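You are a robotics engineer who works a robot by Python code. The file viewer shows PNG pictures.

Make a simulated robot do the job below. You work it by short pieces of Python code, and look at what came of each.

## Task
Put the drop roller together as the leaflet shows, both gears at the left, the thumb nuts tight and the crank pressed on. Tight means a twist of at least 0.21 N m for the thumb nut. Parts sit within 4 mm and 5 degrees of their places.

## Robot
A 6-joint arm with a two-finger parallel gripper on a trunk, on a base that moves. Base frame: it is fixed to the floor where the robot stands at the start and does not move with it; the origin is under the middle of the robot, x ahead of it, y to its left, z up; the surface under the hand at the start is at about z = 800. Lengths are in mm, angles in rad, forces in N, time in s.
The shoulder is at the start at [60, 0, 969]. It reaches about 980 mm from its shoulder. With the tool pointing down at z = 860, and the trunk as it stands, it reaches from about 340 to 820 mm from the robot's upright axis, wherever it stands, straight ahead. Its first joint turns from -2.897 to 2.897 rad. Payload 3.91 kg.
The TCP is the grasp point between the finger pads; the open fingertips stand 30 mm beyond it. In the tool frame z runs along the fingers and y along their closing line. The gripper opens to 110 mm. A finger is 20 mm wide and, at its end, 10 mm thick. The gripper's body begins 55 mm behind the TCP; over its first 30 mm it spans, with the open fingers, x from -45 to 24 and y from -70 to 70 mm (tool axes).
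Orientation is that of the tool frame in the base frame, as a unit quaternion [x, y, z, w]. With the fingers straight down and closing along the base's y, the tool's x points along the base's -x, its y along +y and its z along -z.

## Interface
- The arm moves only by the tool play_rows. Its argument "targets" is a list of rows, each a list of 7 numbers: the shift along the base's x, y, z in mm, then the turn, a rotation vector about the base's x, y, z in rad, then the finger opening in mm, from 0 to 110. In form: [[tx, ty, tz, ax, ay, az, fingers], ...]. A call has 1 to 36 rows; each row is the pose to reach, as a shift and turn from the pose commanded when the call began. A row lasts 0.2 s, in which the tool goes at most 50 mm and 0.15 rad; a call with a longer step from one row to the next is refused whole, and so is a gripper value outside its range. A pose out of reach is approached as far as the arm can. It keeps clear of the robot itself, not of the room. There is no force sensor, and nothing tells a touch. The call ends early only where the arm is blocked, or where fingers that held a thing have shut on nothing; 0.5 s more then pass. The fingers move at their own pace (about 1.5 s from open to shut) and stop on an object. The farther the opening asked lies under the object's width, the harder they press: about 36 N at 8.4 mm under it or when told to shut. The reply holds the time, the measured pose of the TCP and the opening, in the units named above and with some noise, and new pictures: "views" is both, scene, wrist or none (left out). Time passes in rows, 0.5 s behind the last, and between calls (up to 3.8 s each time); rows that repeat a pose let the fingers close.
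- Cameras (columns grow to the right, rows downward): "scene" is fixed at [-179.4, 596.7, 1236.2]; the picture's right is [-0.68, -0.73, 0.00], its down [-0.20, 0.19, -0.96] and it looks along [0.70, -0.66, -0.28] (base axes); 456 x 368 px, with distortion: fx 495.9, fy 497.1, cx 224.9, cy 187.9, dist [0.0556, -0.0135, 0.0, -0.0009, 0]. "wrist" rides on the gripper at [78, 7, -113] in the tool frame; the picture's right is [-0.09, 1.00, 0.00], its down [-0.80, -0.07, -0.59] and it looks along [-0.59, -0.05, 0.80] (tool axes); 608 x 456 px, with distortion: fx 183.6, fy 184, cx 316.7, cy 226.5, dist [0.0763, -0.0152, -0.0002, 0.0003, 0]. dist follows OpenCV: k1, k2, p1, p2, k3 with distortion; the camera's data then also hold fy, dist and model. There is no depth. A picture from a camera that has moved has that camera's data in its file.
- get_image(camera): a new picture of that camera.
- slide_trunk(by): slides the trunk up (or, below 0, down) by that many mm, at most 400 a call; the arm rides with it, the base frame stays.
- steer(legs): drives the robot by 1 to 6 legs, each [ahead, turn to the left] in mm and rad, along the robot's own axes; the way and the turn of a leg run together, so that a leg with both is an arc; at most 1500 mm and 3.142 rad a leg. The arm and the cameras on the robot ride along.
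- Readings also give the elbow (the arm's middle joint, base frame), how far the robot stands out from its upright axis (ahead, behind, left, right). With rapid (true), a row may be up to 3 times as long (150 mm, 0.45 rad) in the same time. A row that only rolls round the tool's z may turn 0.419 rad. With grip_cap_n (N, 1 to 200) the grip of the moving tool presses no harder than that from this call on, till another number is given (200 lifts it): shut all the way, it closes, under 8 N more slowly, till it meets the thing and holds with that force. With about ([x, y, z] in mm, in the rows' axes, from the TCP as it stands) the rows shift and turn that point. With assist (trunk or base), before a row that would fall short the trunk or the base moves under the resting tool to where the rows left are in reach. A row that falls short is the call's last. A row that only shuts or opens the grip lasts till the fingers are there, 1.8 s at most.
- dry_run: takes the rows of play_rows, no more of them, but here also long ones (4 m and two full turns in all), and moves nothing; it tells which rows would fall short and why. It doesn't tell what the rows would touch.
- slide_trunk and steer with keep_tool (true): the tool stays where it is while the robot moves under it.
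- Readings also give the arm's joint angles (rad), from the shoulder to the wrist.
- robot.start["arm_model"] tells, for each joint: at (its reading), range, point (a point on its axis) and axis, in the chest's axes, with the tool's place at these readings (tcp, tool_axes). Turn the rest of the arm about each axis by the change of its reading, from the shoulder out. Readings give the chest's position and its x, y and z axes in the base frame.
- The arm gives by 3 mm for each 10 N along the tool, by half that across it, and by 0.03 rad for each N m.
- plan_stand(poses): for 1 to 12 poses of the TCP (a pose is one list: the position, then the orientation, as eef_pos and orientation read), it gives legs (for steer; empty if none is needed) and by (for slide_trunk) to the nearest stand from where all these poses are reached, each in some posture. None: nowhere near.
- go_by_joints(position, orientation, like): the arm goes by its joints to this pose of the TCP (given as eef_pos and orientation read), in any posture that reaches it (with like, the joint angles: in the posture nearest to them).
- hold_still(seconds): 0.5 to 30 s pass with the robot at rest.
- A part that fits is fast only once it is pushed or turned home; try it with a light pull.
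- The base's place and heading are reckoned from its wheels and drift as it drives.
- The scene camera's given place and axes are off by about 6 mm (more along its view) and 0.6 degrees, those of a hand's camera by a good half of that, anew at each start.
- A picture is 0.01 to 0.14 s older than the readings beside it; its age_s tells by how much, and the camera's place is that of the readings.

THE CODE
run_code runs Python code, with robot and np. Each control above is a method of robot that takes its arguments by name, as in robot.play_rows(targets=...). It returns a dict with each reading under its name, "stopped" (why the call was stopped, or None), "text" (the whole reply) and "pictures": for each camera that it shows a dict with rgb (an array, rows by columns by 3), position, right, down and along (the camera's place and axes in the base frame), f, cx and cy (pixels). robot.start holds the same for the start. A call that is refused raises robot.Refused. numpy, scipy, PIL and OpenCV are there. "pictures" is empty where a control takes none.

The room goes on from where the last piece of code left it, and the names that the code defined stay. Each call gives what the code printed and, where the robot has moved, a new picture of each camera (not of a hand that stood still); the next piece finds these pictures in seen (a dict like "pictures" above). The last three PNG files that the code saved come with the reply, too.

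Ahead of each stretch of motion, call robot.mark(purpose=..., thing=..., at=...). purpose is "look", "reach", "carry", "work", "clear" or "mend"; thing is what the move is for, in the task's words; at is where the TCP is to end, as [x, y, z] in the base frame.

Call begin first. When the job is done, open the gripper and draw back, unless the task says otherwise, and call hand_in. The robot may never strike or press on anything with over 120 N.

Request:
begin()

```text
The code runs in /workdir/runs/start0.
t: 0.0
eef_pos: [422.8, -189.6, 1155.6]
orientation: [0.001, 1.0, 0.0, 0.0]
opening: 109.7
joint angles: [0.483, -0.002, 0.0, 1.7, 0.0, 1.443, -0.483]
elbow: [92.0, -17.5, 1367.3]
trunk travel left (down, up): [-394.0, 216.0]
robot x, y, heading: [2.3, -1.6, -0.0]
stands out: [475.0, 260.0, 263.0, 263.0]
chest position: [0.5, 0.5, 969.6]
chest axes: [[1.0, 0.0, -0.0001], [0.0, 1.0, 0.0], [0.0001, 0.0, 1.0]]
at 0 s; pictures: scene, wrist
```

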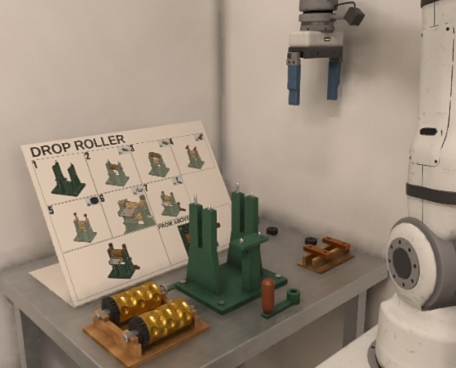

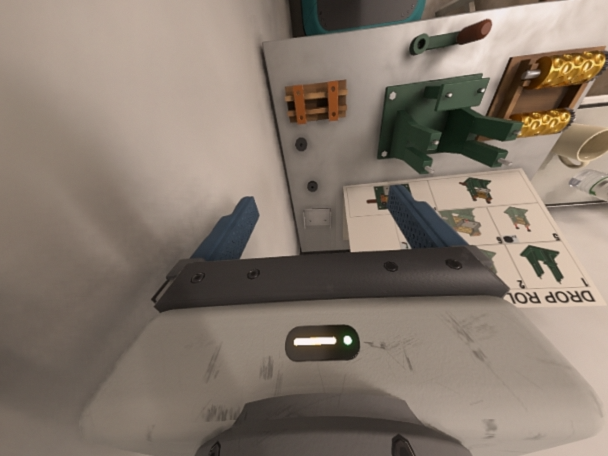

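```python
import cv2, os
from PIL import Image
s=robot.start
print({k:v for k,v in s.items() if k not in('pictures','text')})
for n,p in s['pictures'].items():
    print(n,{k:v for k,v in p.items() if k!='rgb'})
def save(img,name,box=None,k=3):
    if box is not None:
        x0,y0,x1,y1=box; img=img[y0:y1,x0:x1]
    im=cv2.resize(np.ascontiguousarray(img),None,fx=k,fy=k,interpolation=cv2.INTER_CUBIC)
    Image.fromarray(np.clip(im,0,255).astype(np.uint8)).save(name)
S0=s['pictures']['scene'];W0=s['pictures']['wrist']
save(S0['rgb'],'a.png',(10,110,240,310),5)
save(S0['rgb'],'b.png',(70,170,380,368),4)
save(W0['rgb'],'c.png',(260,0,608,320),4)
```

```text
{'stopped': None, 't': 0.0, 'eef_pos': [422.8, -189.6, 1155.6], 'orientation': [0.001, 1.0, 0.0, 0.0], 'opening': 109.7, 'joint angles': [0.483, -0.002, 0.0, 1.7, 0.0, 1.443, -0.483], 'elbow': [92.0, -17.5, 1367.3], 'trunk travel left (down, up)': [-394.0, 216.0], 'robot x, y, heading': [2.3, -1.6, -0.0], 'stands out': [475.0, 260.0, 263.0, 263.0], 'chest position': [0.5, 0.5, 969.6], 'chest axes': [[1.0, 0.0, -0.0001], [0.0, 1.0, 0.0], [0.0001, 0.0, 1.0]], 'arm_model': {'at': [0.48293, -0.00209, 0.0, 1.70013, 0.0, 1.44356, -0.48293], 'range': [[-2.86234, 2.86234], [-1.46608, 2.05949], [0.0, 0.0], [0.03491, 2.56563], [-2.86234, 2.86234], [-2.00713, 2.00713], [-3.00197, 3.00197]], 'point': [[60.0, 0.0, -159.8], [59.9, 0.0, 0.2], [59.7, 0.1, 120.2], [92.7, -17.2, 400.2], [200.9, -73.9, 422.7], [422.0, -189.8, 390.8], [422.0, -189.8, 320.8]], 'axis': [[0.0001, 0.0, -1.0], [0.4644, 0.8856, 0.0], [0.0, 0.0, 0.0], [0.4644, 0.8856, 0.0], [0.8785, -0.4606, -0.1269], [0.4644, 0.8856, 0.0], [0.0001, -0.0001, -1.0]], 'slides': [False, False, False, False, False, False, False], 'tcp': [422.0, -189.8, 185.8], 'tool_axes': [[-1.0, 0.0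, -0.0001], [0.0, 1.0, -0.0001], [0.0001, -0.0001, -1.0]]}}
scene {'position': array([-179.4,  596.7, 1236.2]), 'right': array([-0.6818, -0.7315,  0.    ]), 'down': array([-0.2027,  0.189 , -0.9608]), 'along': array([ 0.7029, -0.6551, -0.2771]), 'f': 495.9, 'cx': 224.9, 'cy': 187.9, 'fy': 497.1, 'dist': array([ 0.0556, -0.0135,  0.    , -0.0009,  0.    ]), 'model': 'radial', 'age_s': 0.101}
wrist {'position': array([ 343.1, -182.7, 1267.2]), 'right': array([8.770e-02, 9.961e-01, 7.000e-04]), 'down': array([ 0.8003, -0.0709,  0.5953]), 'along': array([ 0.5931, -0.0516, -0.8034]), 'f': 183.6, 'cx': 316.7, 'cy': 226.5, 'fy': 184.0, 'dist': array([ 0.0763, -0.0152, -0.0002,  0.0003,  0.    ]), 'model': 'radial', 'age_s': 0.027}
at 0 s; pictures: a.png, b.png, c.png
```

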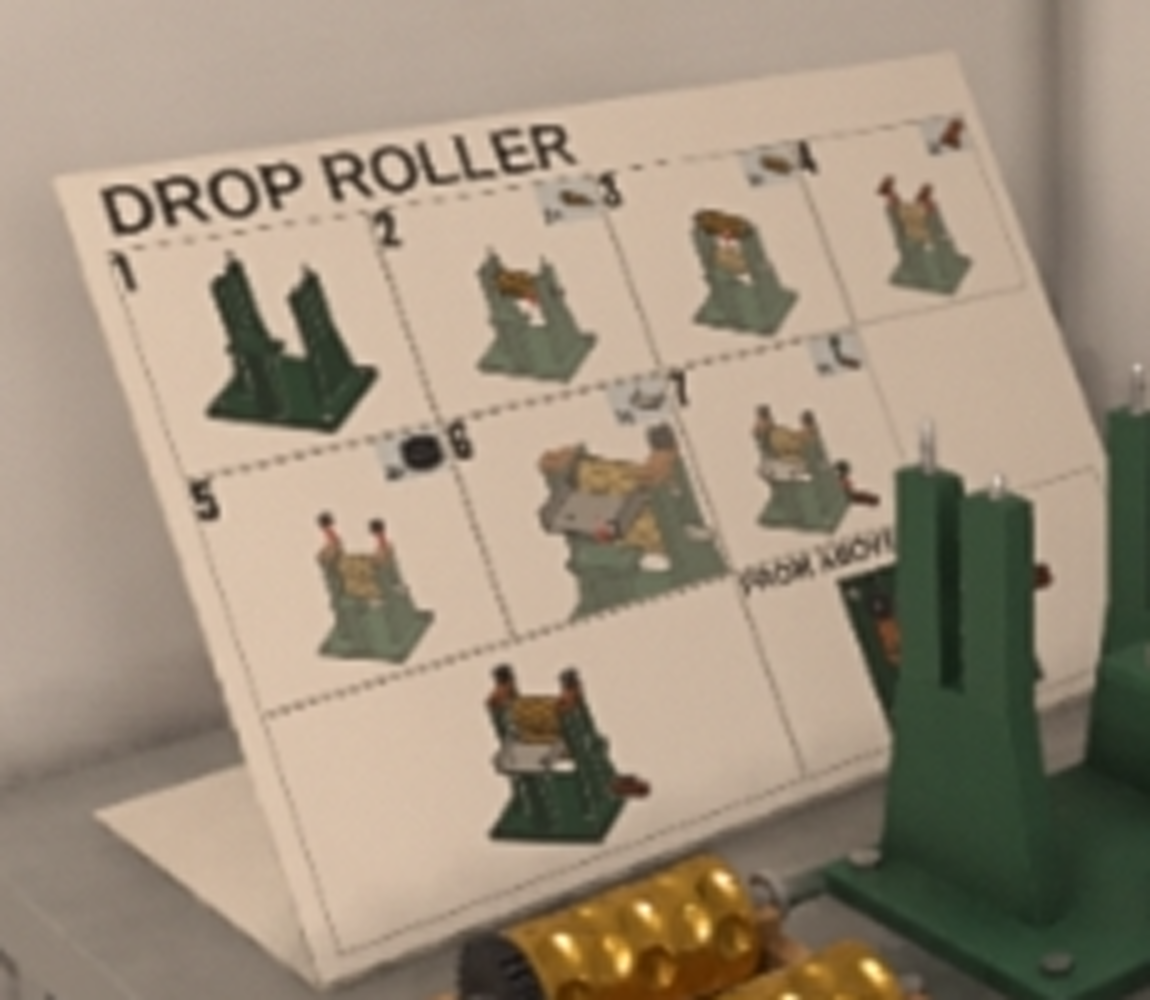

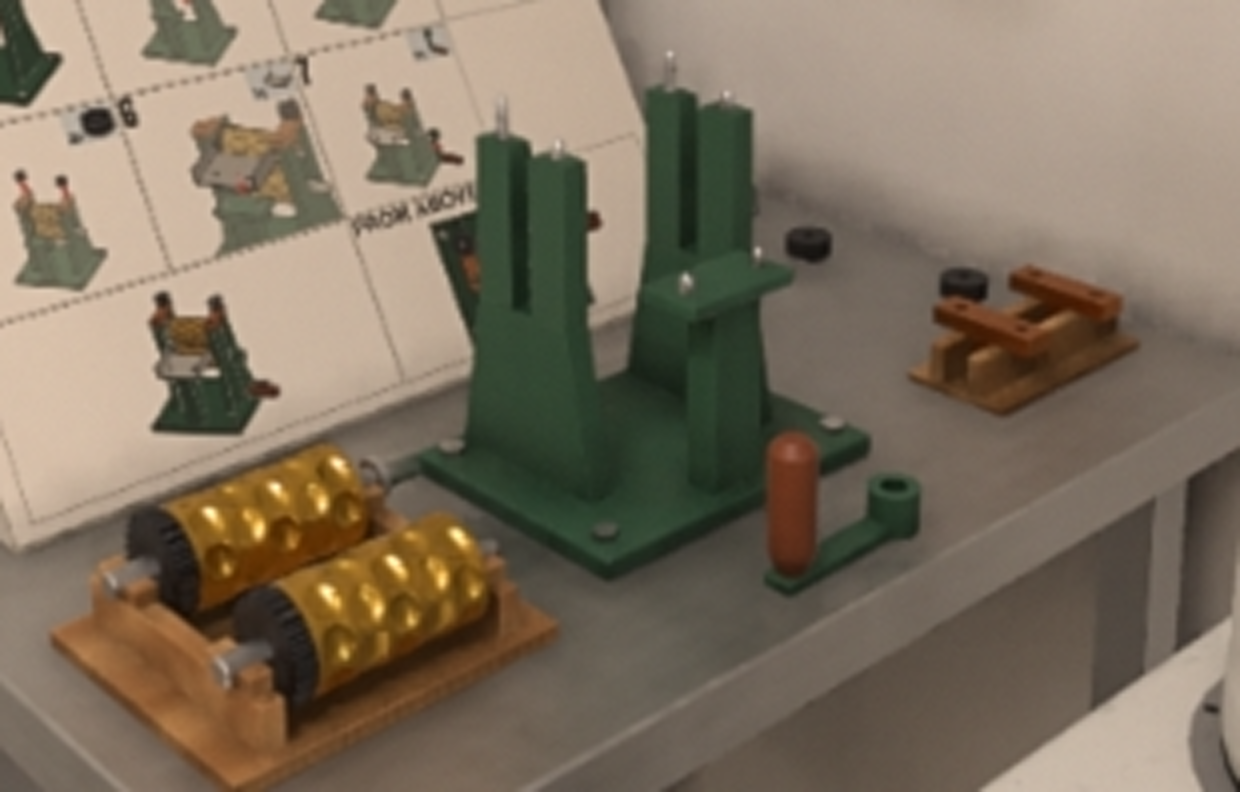

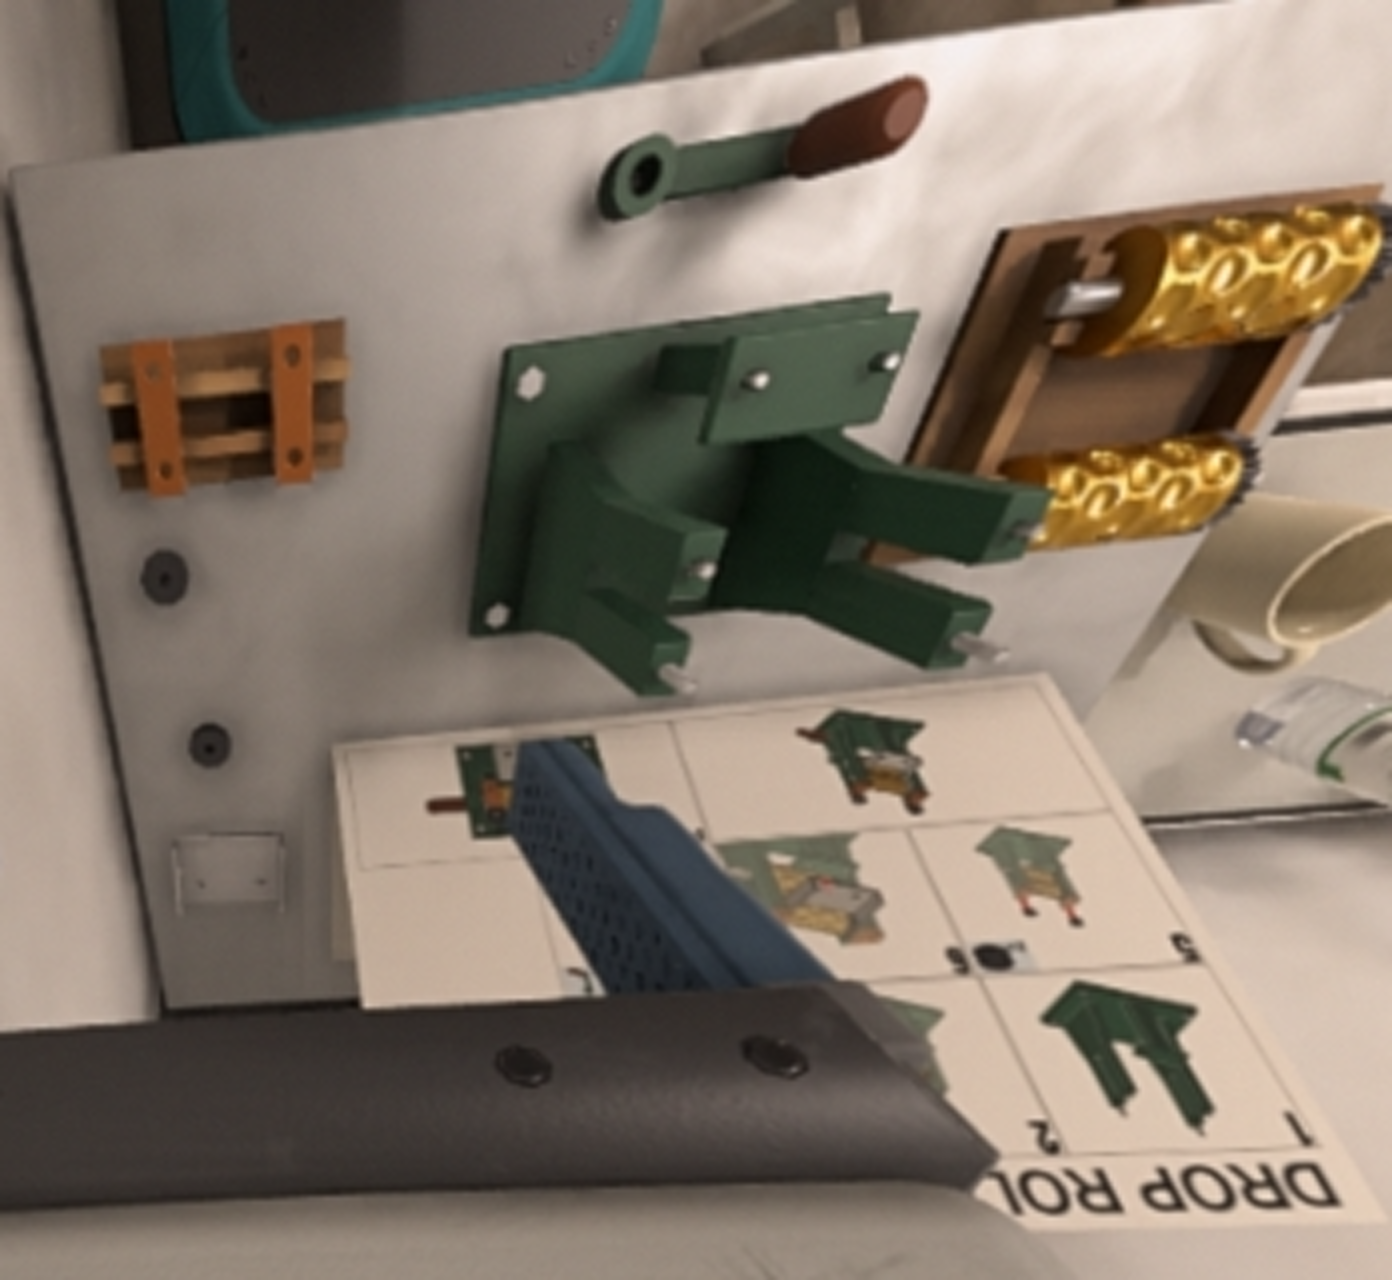

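```python
import time
from scipy.spatial.transform import Rotation as Rot
def avg(cam,n=8):
    ps=[robot.get_image(camera=cam)['pictures'][cam] for i in range(n)]
    p=dict(ps[0]); p['rgb']=np.mean([q['rgb'].astype(np.float32) for q in ps],0)
    for k in('position','right','down','along'):
        p[k]=np.mean([q[k] for q in ps],0)
    p['all']=ps
    return p
def K(p): return np.array([[p['f'],0,p['cx']],[0,p['fy'],p['cy']],[0,0,1.]])
def Rm(p):
    R=np.array([p['right'],p['down'],p['along']]);u,_,v=np.linalg.svd(R);return u@v
def ray(p,uv):
    xy=cv2.undistortPointsIter(np.array([[uv]],float),K(p),np.array(p['dist'],float),None,None,(3,100,1e-9))[0,0]
    d=Rm(p).T@np.array([xy[0],xy[1],1]);return np.array(p['position'],float),d/np.linalg.norm(d)
def onz(p,uv,z,ax=2):
    o,d=ray(p,uv);return o+d*(z-o[ax])/d[ax]
def proj(p,P):
    P=np.atleast_2d(np.array(P,float));c=(P-p['position'])@Rm(p).T
    return cv2.projectPoints(c,np.zeros(3),np.zeros(3),K(p),np.array(p['dist'],float))[0][:,0]
def tri(*obs):
    A=np.zeros((3,3));b=np.zeros(3)
    for p,uv in obs:
        o,d=ray(p,uv);M=np.eye(3)-np.outer(d,d);A+=M;b+=M@o
    X=np.linalg.solve(A,b)
    return X.round(1),[ (proj(p,X)[0]-uv).round(1).tolist() for p,uv in obs]
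t=time.time()
SA=avg('scene',12); WA=avg('wrist',12); print(time.time()-t)
print([q['position'] for q in WA['all']])
def sharp(img,a=1.0,s=1.2):
    return img+a*(img-cv2.GaussianBlur(img,(0,0),s))
def grid(p,name,box,k,step=10,pts=None,sh=0.8,gain=1.0,gam=1.0):
    x0,y0,x1,y1=box
    img=sharp(p['rgb'].astype(np.float32),sh)[y0:y1,x0:x1]*gain
    img=255*(np.clip(img,0,255)/255)**gam
    im=np.clip(cv2.resize(img,None,fx=k,fy=k,interpolation=cv2.INTER_CUBIC),0,255).astype(np.uint8)
    for x in range((x0//step+1)*step,x1,step):
        X=int((x-x0+.5)*k);cv2.line(im,(X,0),(X,8),(0,255,255),1);cv2.putText(im,str(x),(X-12,20),0,0.4,(0,255,255),1)
        for y in range((y0//step+1)*step,y1,step):
            cv2.circle(im,(X,int((y-y0+.5)*k)),1,(0,255,255),-1)
    for y in range((y0//step+1)*step,y1,step):
        Y=int((y-y0+.5)*k);cv2.line(im,(0,Y),(8,Y),(0,255,255),1);cv2.putText(im,str(y),(10,Y+4),0,0.4,(0,255,255),1)
    if pts is not None:
        for L in pts:
            uv=proj(p,L); q=((uv-[x0,y0]+.5)*k-.5)
            if len(q)==1: cv2.drawMarker(im,tuple(int(round(v)) for v in q[0]),(255,0,255),cv2.MARKER_CROSS,8,1)
            else: cv2.polylines(im,[(q*16).astype(np.int32)],False,(255,0,255),1,cv2.LINE_AA,4)
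    Image.fromarray(im).save(name)
grid(SA,'a.png',(160,170,310,325),8)
grid(WA,'b.png',(370,10,530,180),8)
grid(SA,'c.png',(10,110,240,310),6,step=500,sh=1.5)
```

```text
6.229823112487793
[array([ 343.1, -182.7, 1267.2]), array([ 343.1, -182.7, 1267.2]), array([ 343.1, -182.7, 1267.2]), array([ 343.1, -182.7, 1267.2]), array([ 343.1, -182.7, 1267.2]), array([ 343.1, -182.7, 1267.2]), array([ 343.1, -182.7, 1267.2]), array([ 343.1, -182.7, 1267.2]), array([ 343.1, -182.7, 1267.2]), array([ 343.1, -182.7, 1267.2]), array([ 343.1, -182.7, 1267.2]), array([ 343.1, -182.7, 1267.2])]
at 0 s; pictures: a.png, b.png, c.png
```

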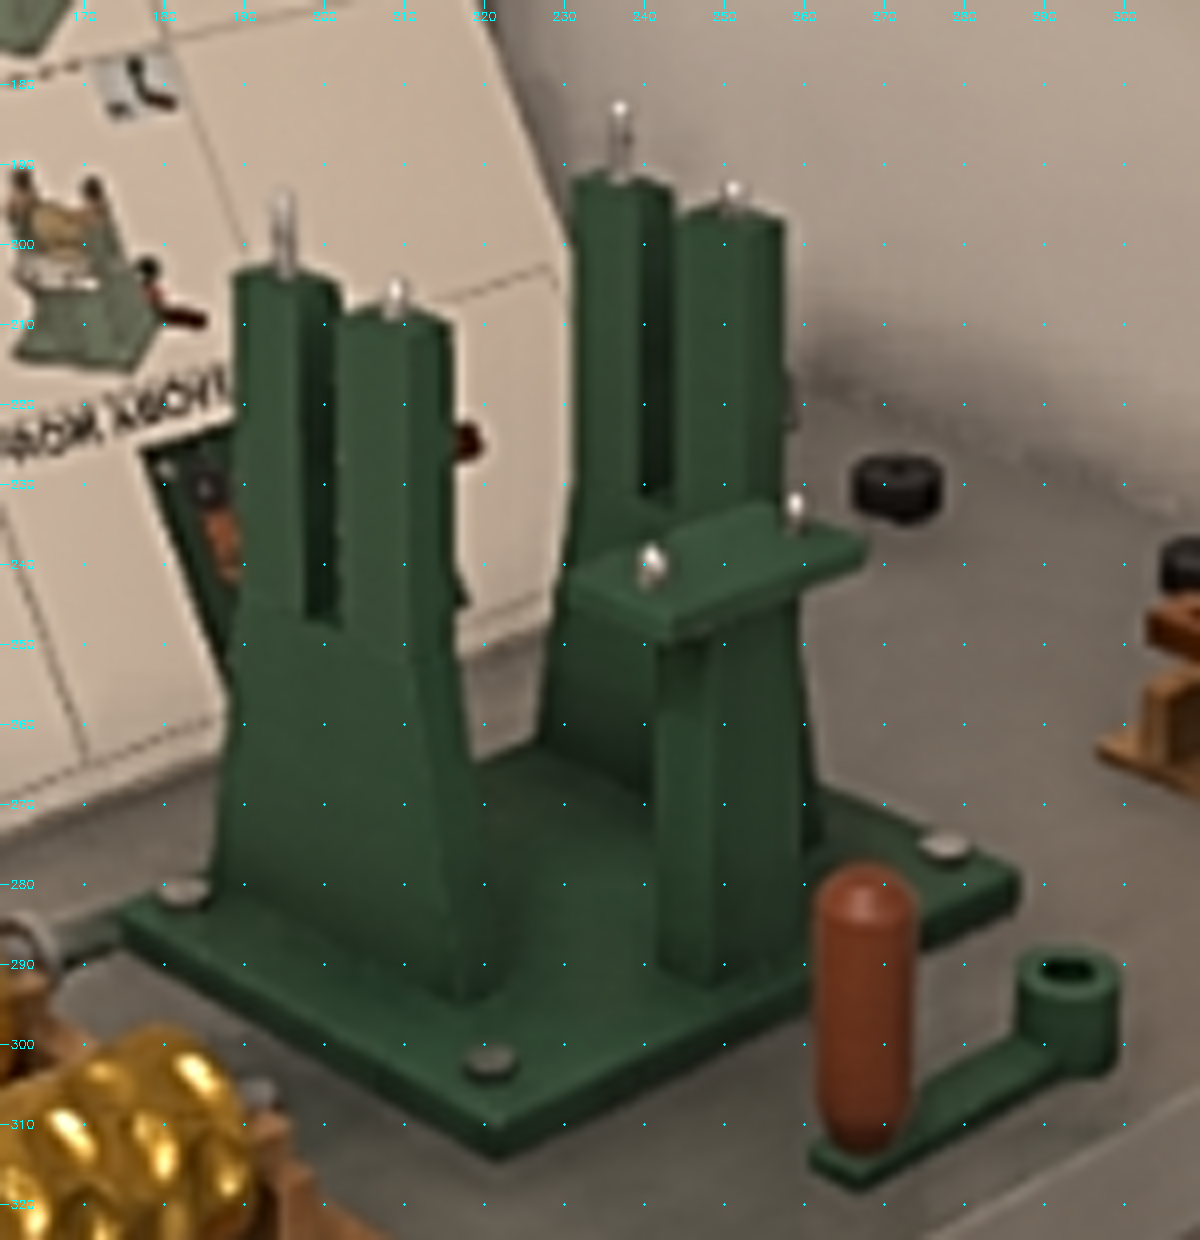

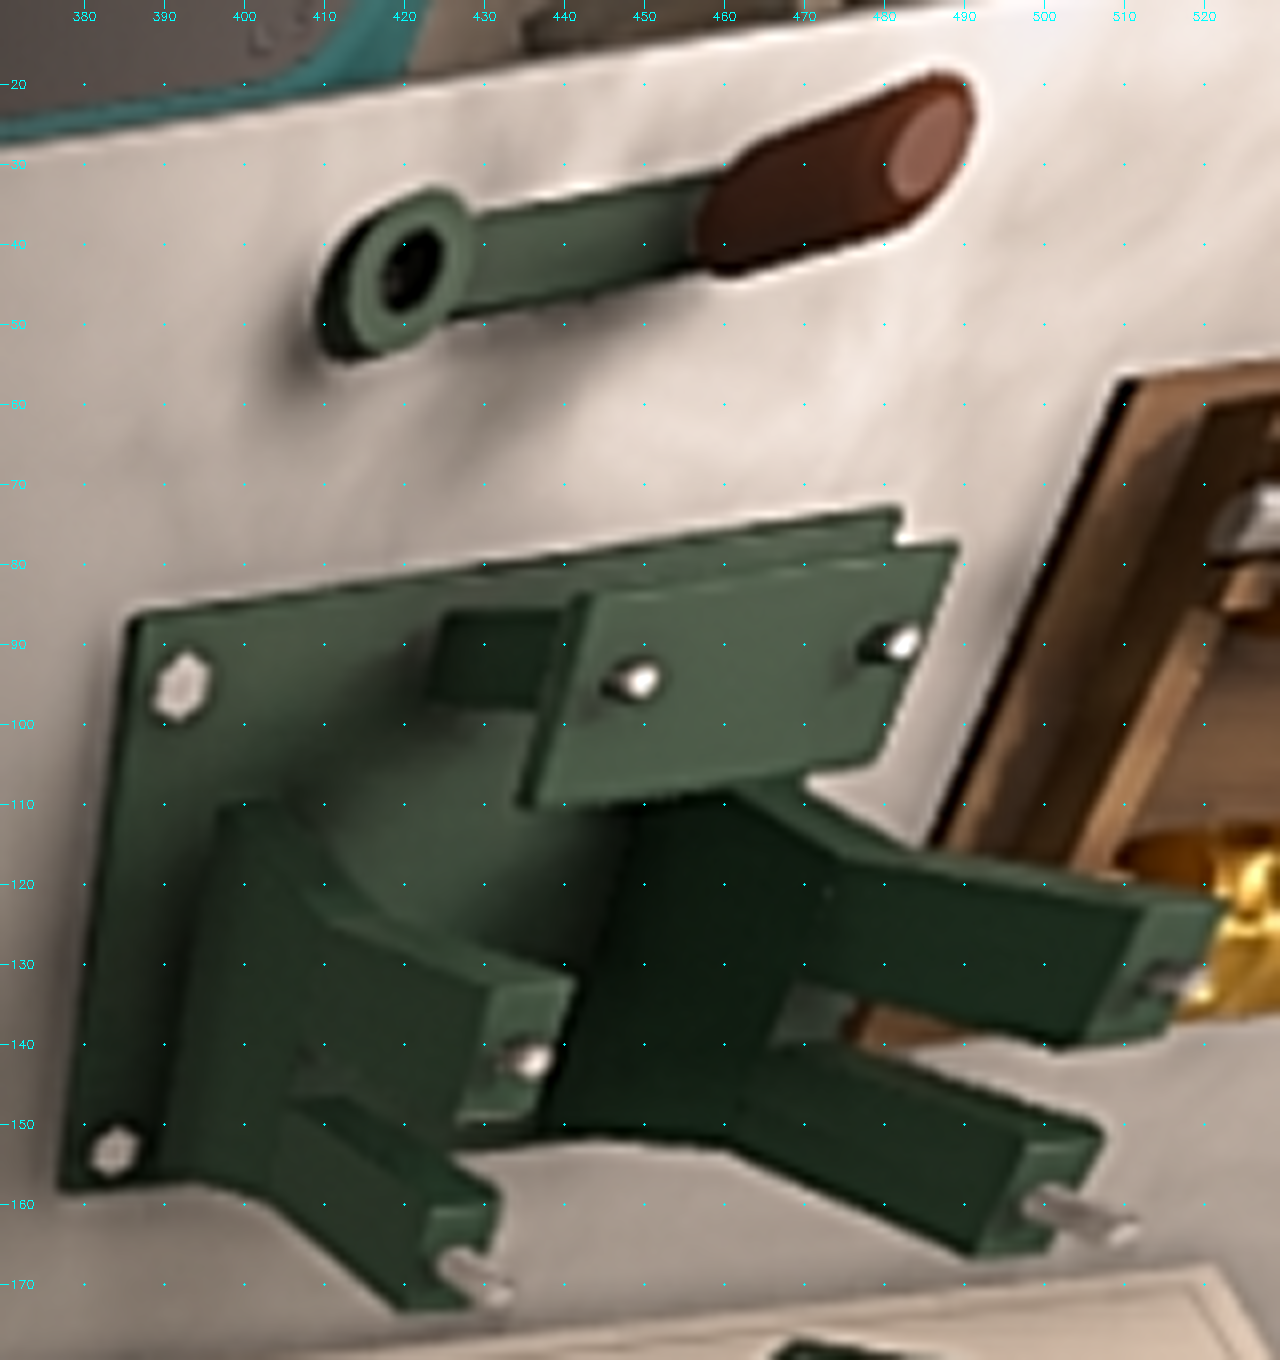

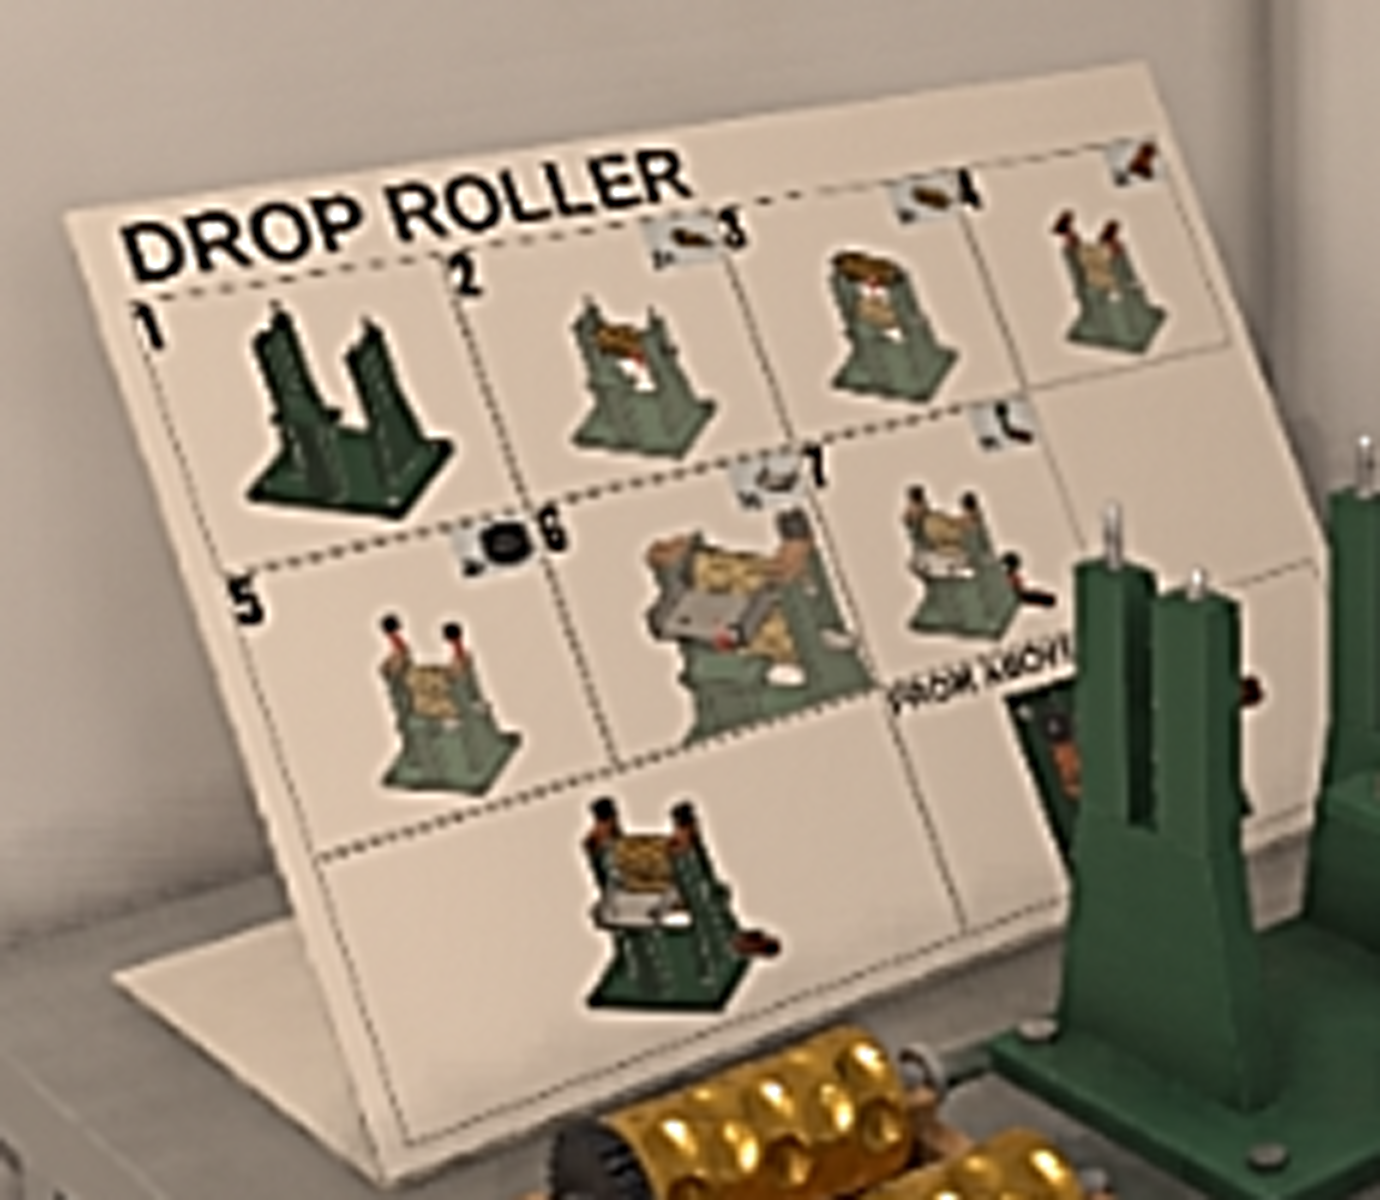

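```python
obs0={'studL_top':((194.7,194),(510,163.3)),'studL_base':((195.3,203.6),(499.5,159)),
'pinL_top':((209,204.7),(519,132)),'studR_top':((237,182.5),(431.7,171.7)),'studR_base':((237.2,191.6),(426,167.3)),'pinR_top':((251.2,192.5),(436.3,142)),
'tpL':((241,238),(482.5,90)),'tpR':((259,231.5),(450,94.5)),
'boltFR':((277.5,274.8),(392,95)),'baseFR':((287,278.5),(387,87)),'baseFL':((221.5,310.3),(482,73)),
'hub':((292.8,290.7),(421,43)),'handle':((267.7,279.7),(485,27.5)),'nut2':((271.7,227.8),(312.3,186.3)),'shelfFL':((242.5,246.3),(489.3,77.5)),'shelfFR':((268,237),(443,84.3)),'shelfBL':((230,241.5),(478.5,104.5))}
for k,(a,b) in obs0.items(): print(k,*tri((SA,a),(WA,b)))
grid(SA,'a.png',(75,270,220,368),9,gam=0.8)
grid(WA,'b.png',(470,35,608,150),9,gam=0.8)
grid(WA,'c.png',(275,70,365,240),8)
```

```text
studL_top [456.9  78.3 991.6] [[-1.5, -1.4], [-1.8, -1.9]]
studL_base [456.3  77.7 974. ] [[-1.4, -1.2], [-1.5, -1.7]]
pinL_top [419.5  78.4 980.8] [[-1.5, -1.2], [-1.6, -2.0]]
studR_top [457.2 -23.7 992.4] [[-1.4, -1.1], [-1.3, -1.8]]
studR_base [456.6 -23.8 974.7] [[-1.4, -1.0], [-1.2, -1.7]]
pinR_top [419.6 -23.  981. ] [[-1.5, -0.9], [-1.2, -1.9]]
tpL [372.1  49.6 926.6] [[-1.7, -0.9], [-1.1, -2.0]]
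tpR [371.7   6.5 926.9] [[-1.8, -0.8], [-1.1, -2.1]]
boltFR [369.3 -43.8 828.7] [[-1.5, -0.5], [-0.7, -1.5]]
baseFR [355.9 -53.8 822.9] [[-2.0, -0.6], [-1.0, -2.0]]
baseFL [356.3 109.4 822. ] [[-2.0, -1.0], [-0.9, -1.9]]
hub [306.3 -10.6 832.5] [[-1.8, -0.5], [-0.8, -2.1]]
handle [304.6  55.8 876.4] [[-1.7, -0.6], [-0.8, -2.1]]
nut2 [ 534.6 -212.2  832.2] [[-1.3, -0.5], [-0.7, -1.0]]
shelfFL [359.5  58.4 917.9] [[-1.7, -0.8], [-1.0, -1.9]]
shelfFR [359.   -2.6 917.9] [[-1.9, -0.8], [-1.1, -2.3]]
shelfBL [390.3  57.9 917.4] [[-1.7, -1.0], [-1.2, -1.9]]
at 0 s; pictures: a.png, b.png, c.png
```

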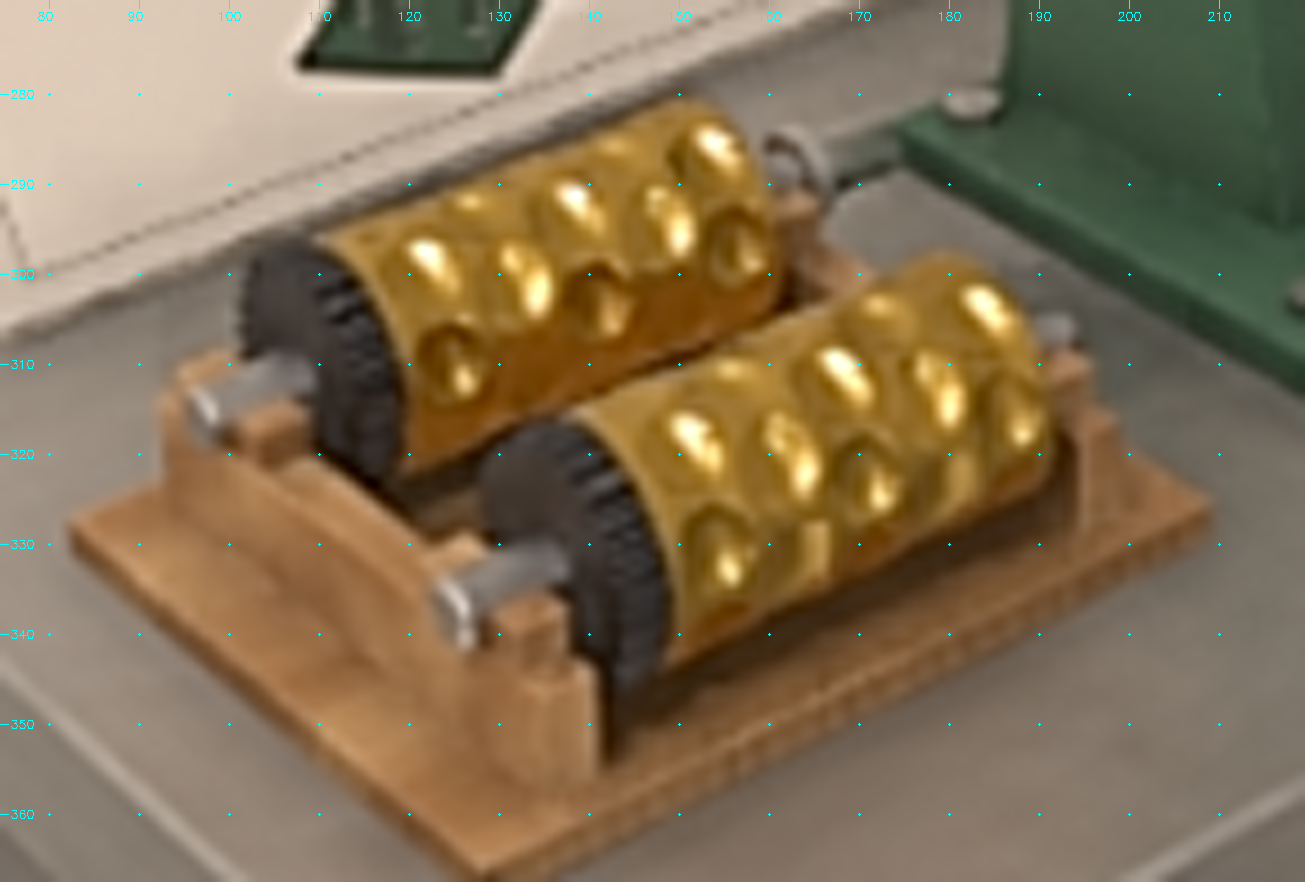

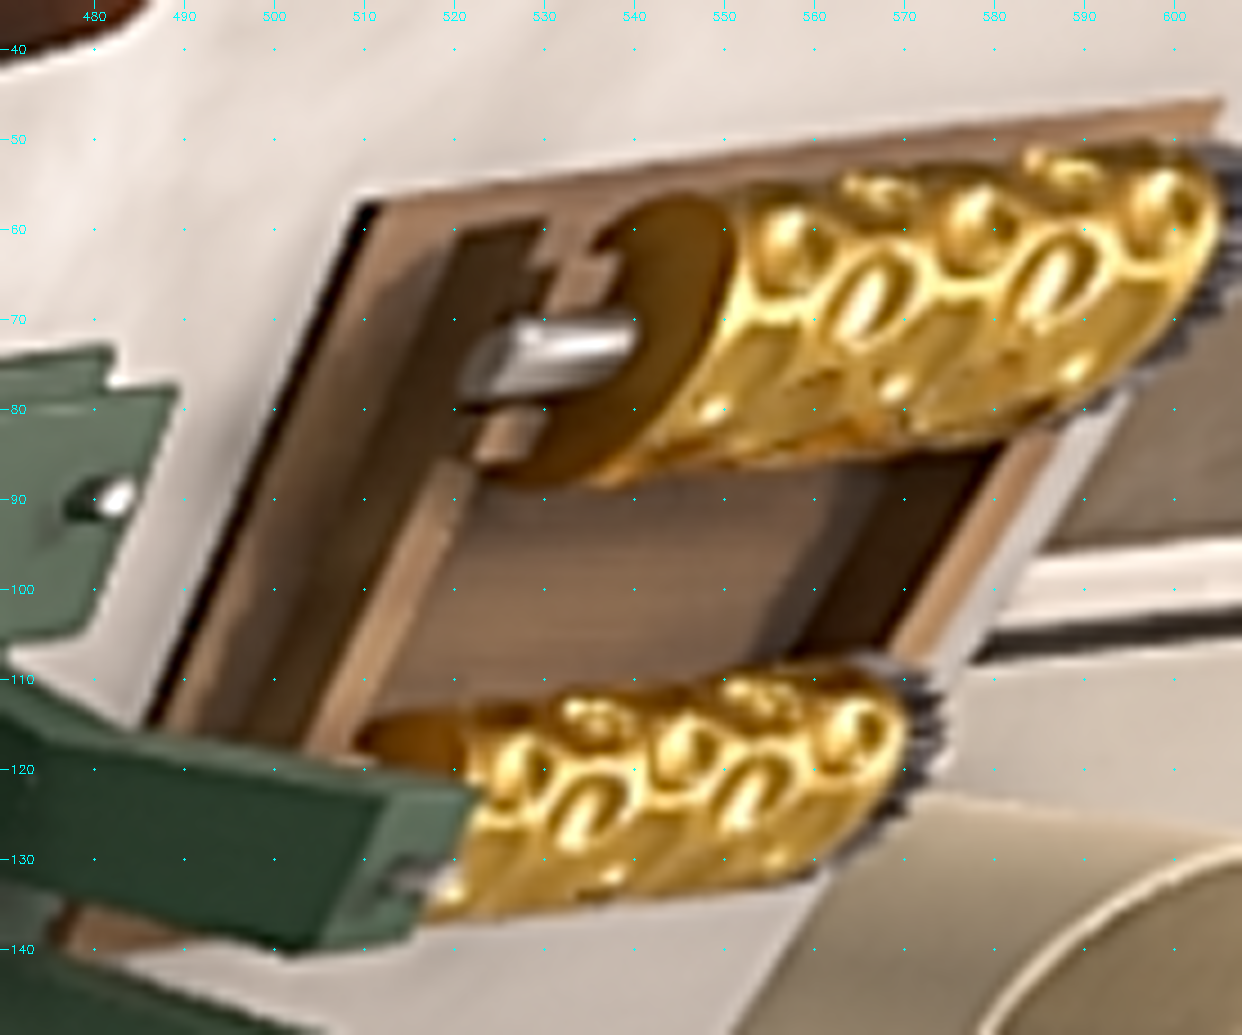

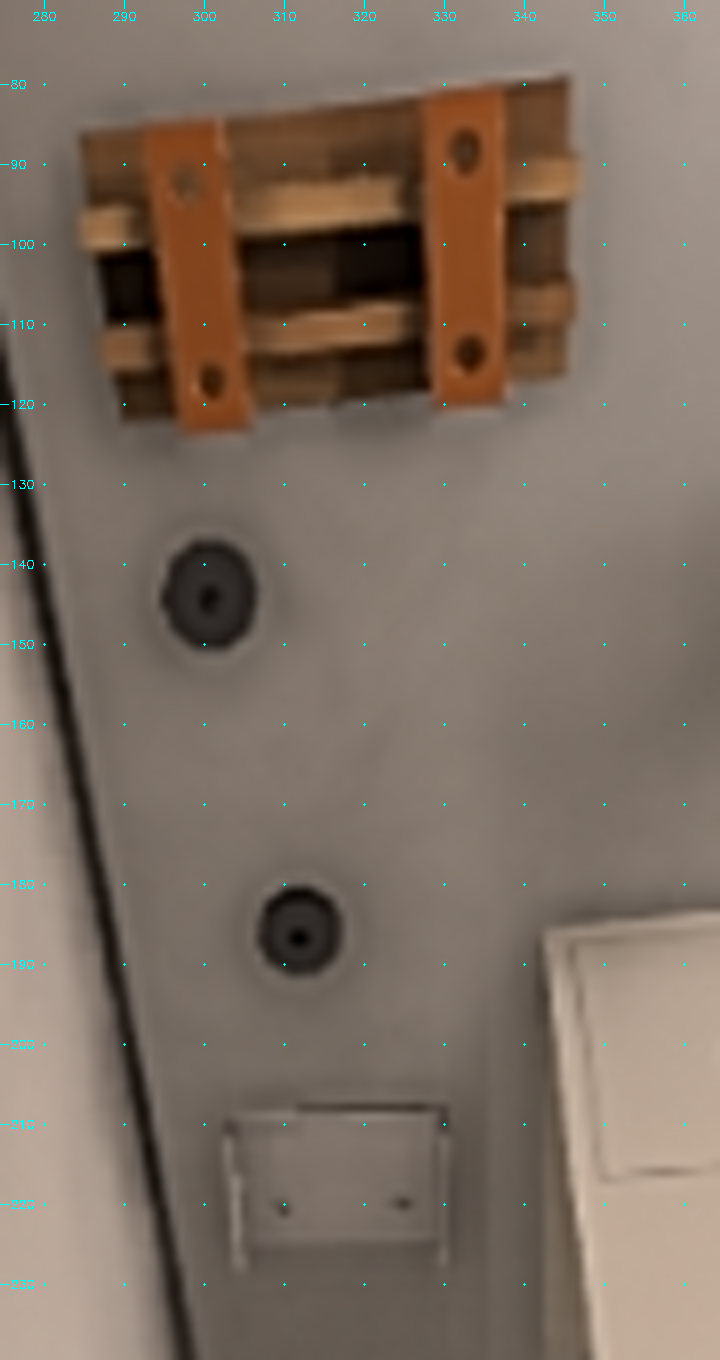

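```python
o={'leafBL':((74,306.5),(521.5,168)),'leafTL':((20.5,145),(605,305)),'rackFR':((209,325),(512,57)),'rackFL':((128,366),(605.5,45.5)),'shaftU':((192,307),(523.5,75.5))}
for k,(a,b) in o.items(): print(k,*tri((SA,a),(WA,b)))
for k,uv in {'leafBR':(342.5,185.5),'tabFR':(263,42),'tabBR':(301,252),'nut1':(300.7,144),'nut2':(312,186.3),'tray':(317,217),'wall1':(275,120),'wall2':(297,235)}.items(): print(k,onz(WA,uv,808).round(0))
grid(SA,'a.png',(275,0,375,115),9,gam=0.8)
grid(SA,'b.png',(255,215,365,285),11,gam=0.8)
grid(WA,'c.png',(170,170,490,290),4,gam=0.7)
```

```text
leafBL [542.9 273.2 818.4] [[-2.3, -2.2], [-1.7, -1.8]]
leafTL [ 691.   272.9 1070.3] [[-1.0, -2.2], [-2.8, -2.5]]
rackFR [340.3 150.7 819.8] [[-2.2, -1.1], [-1.0, -2.1]]
rackFL [340.4 296.1 819.4] [[-2.5, -1.7], [-1.4, -2.0]]
shaftU [366.7 162.7 844.9] [[-2.3, -1.3], [-1.3, -2.1]]
leafBR [ 553. -132.  808.]
tabFR [ 280. -270.  808.]
tabBR [ 786. -276.  808.]
nut1 [ 443. -228.  808.]
nut2 [ 548. -213.  808.]
tray [ 647. -208.  808.]
wall1 [ 392. -276.  808.]
wall2 [ 710. -278.  808.]
at 0 s; pictures: a.png, b.png, c.png
```

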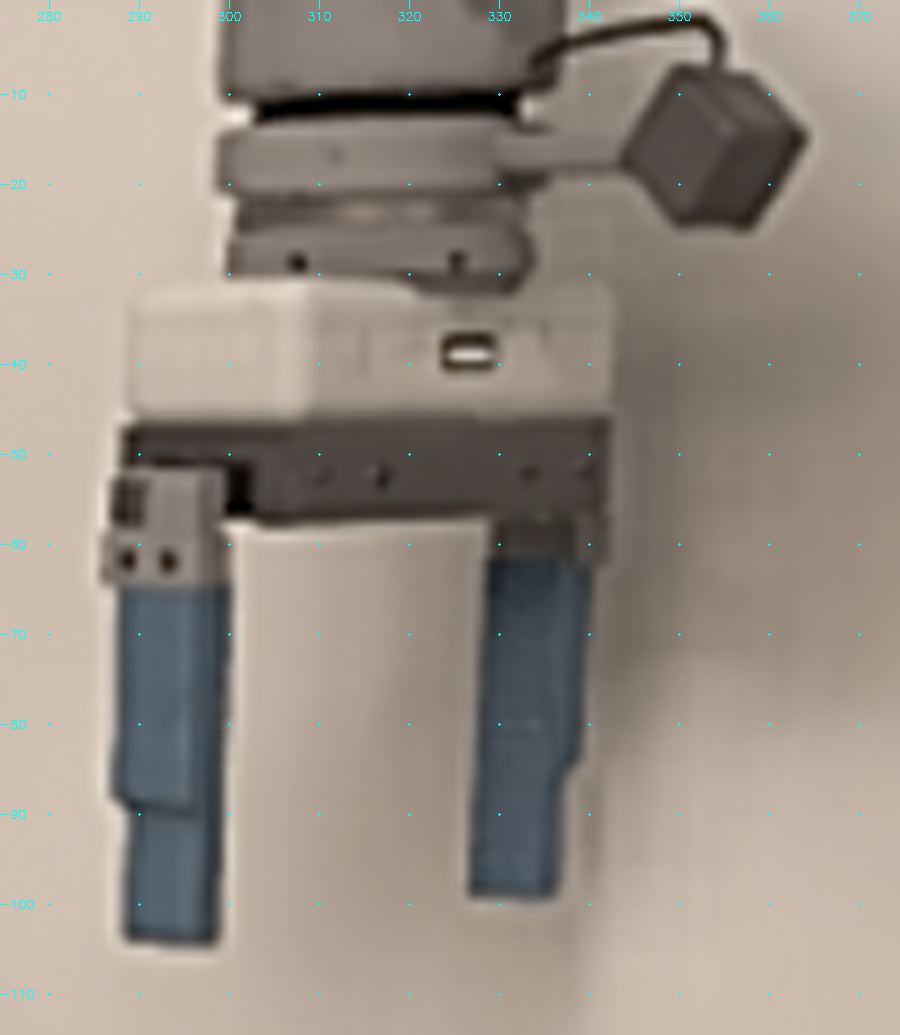

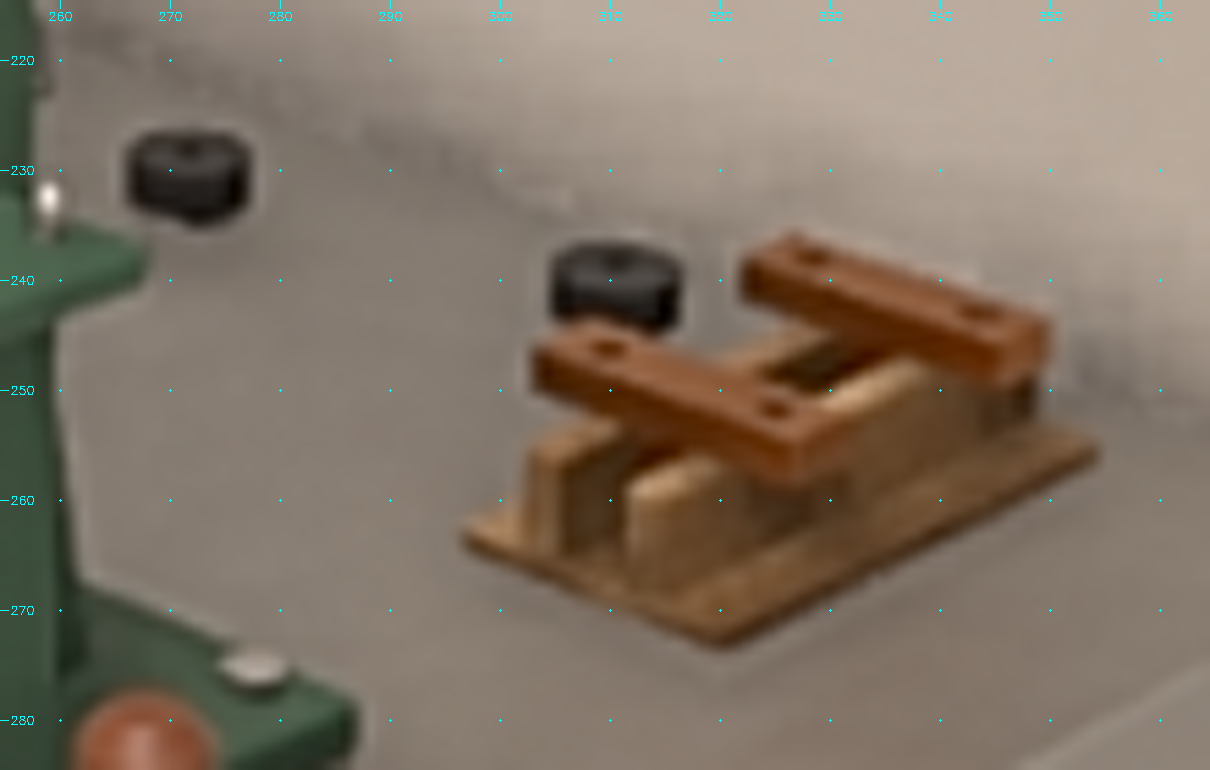

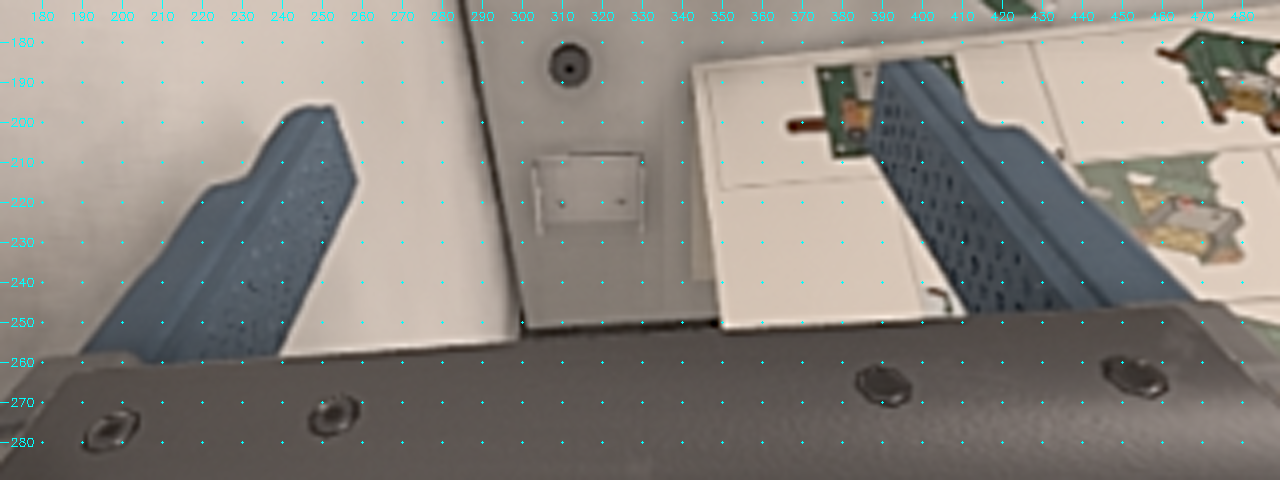

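```python
from scipy.spatial.transform import Slerp
from scipy.interpolate import PchipInterpolator
DOWN=Rot.from_quat([0,1,0,0])
def yaw(d): return Rot.from_euler('z',d,degrees=True)*DOWN
cmd={'p':np.array([422.6,-189.6,1155.5]),'R':DOWN,'g':110.}
LOG=[]
def plan(wps,v=40,w=0.12,ease=True,start=None,nmin=1):
    st=start or cmd
    P=[st['p']];Rs=[st['R']];G=[st['g']]
    for p,R,g in wps:
        P.append(np.array(p,float) if p is not None else P[-1]);Rs.append(R if R is not None else Rs[-1]);G.append(g if g is not None else G[-1])
    P=np.array(P);vs=v if np.ndim(v) else [v]*len(wps)
    T=np.cumsum([0]+[max(np.linalg.norm(P[i+1]-P[i])/vs[i],(Rs[i+1]*Rs[i].inv()).magnitude()/w,0.3) for i in range(len(wps))])
    Q=[Rs[0].as_quat()]
    for R in Rs[1:]:
        q=R.as_quat();Q.append(q if q@Q[-1]>=0 else -q)
    fp=PchipInterpolator(T,P);fq=PchipInterpolator(T,np.array(Q))
    n=max(int(np.ceil(T[-1]+(1 if ease and T[-1]>1.5 else 0))),nmin)
    while True:
        wt=np.ones(n)
        if ease and n>=3: wt[0]=.55;wt[-1]=.45
        ts=np.cumsum(wt)/wt.sum()*T[-1]
        out=[(fp(t),Rot.from_quat(fq(t)),float(np.interp(t,T,G))) for t in ts]
        prev=[(P[0],Rs[0],0)]+out[:-1]
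        if max(np.linalg.norm(a[0]-b[0]) for a,b in zip(out,prev))<49 and max((a[1]*b[1].inv()).magnitude() for a,b in zip(out,prev))<max(0.147,w*1.05): return out
        n+=1
def torows(out): return [[*map(float,p-cmd['p']),*map(float,(R*cmd['R'].inv()).as_rotvec()),float(g)] for p,R,g in out]
def rep(r):
    e=(Rot.from_quat(r['orientation'])*cmd['R'].inv()).as_rotvec()
    print('t',r['t'],'stop',r['stopped'],'pos',r['eef_pos'],'err',(np.array(r['eef_pos'])-cmd['p']).round(1),'rot',e.round(3),'open',r['opening'],'q',r['joint angles'],'chest',r['chest position'])
def play(out,**kw):
    r=robot.play_rows(targets=torows(out),**kw)
    cmd.update(p=np.array(out[-1][0],float),R=out[-1][1],g=out[-1][2]);LOG.append((dict(cmd),r));rep(r)
    if r['stopped']: print(r['text'])
    return r
def move(wps,v=40,w=0.12,ease=True,nmin=1,**kw): return play(plan(wps,v,w,ease,nmin=nmin),**kw)
def dry(wps):
    r=robot.dry_run(targets=torows([(np.array(p,float),R,g) for p,R,g in wps]));print(r['text']);return r
V={0:dict(W=WA,S=SA,r=robot.start,cmd=dict(cmd))}
def snap(n=8):
    i=max(V)+1;V[i]=dict(W=avg('wrist',n),S=avg('scene',n),r=LOG[-1][1],cmd=dict(cmd))
    for c in 'WS': V[i][c].pop('all')
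    print('view',i);return V[i]['W'],V[i]['S']
dry([([500,-40,1075],yaw(25),110),([490,130,1050],yaw(70),90),([435,225,930],yaw(90),66),([435,225,860],yaw(90),66)])
robot.mark(purpose='reach',thing='lower roller',at=[435,225,860])
move([([505,-40,1070],yaw(25),110)])
W,S=snap()
grid(W,'a.png',(100,0,608,280),3,step=20)
```

```text
every row is in reach
t 1.8 stop None pos [503.0, -42.1, 1070.1] err [-2.  -2.1  0.1] rot [ 0.001 -0.004 -0.005] open 109.7 q [0.094, 0.115, 0.0, 1.792, 0.0, 1.232, -0.525] chest [0.4, 0.4, 969.7]
view 1
at 2 s; pictures: scene, wrist, a.png
```

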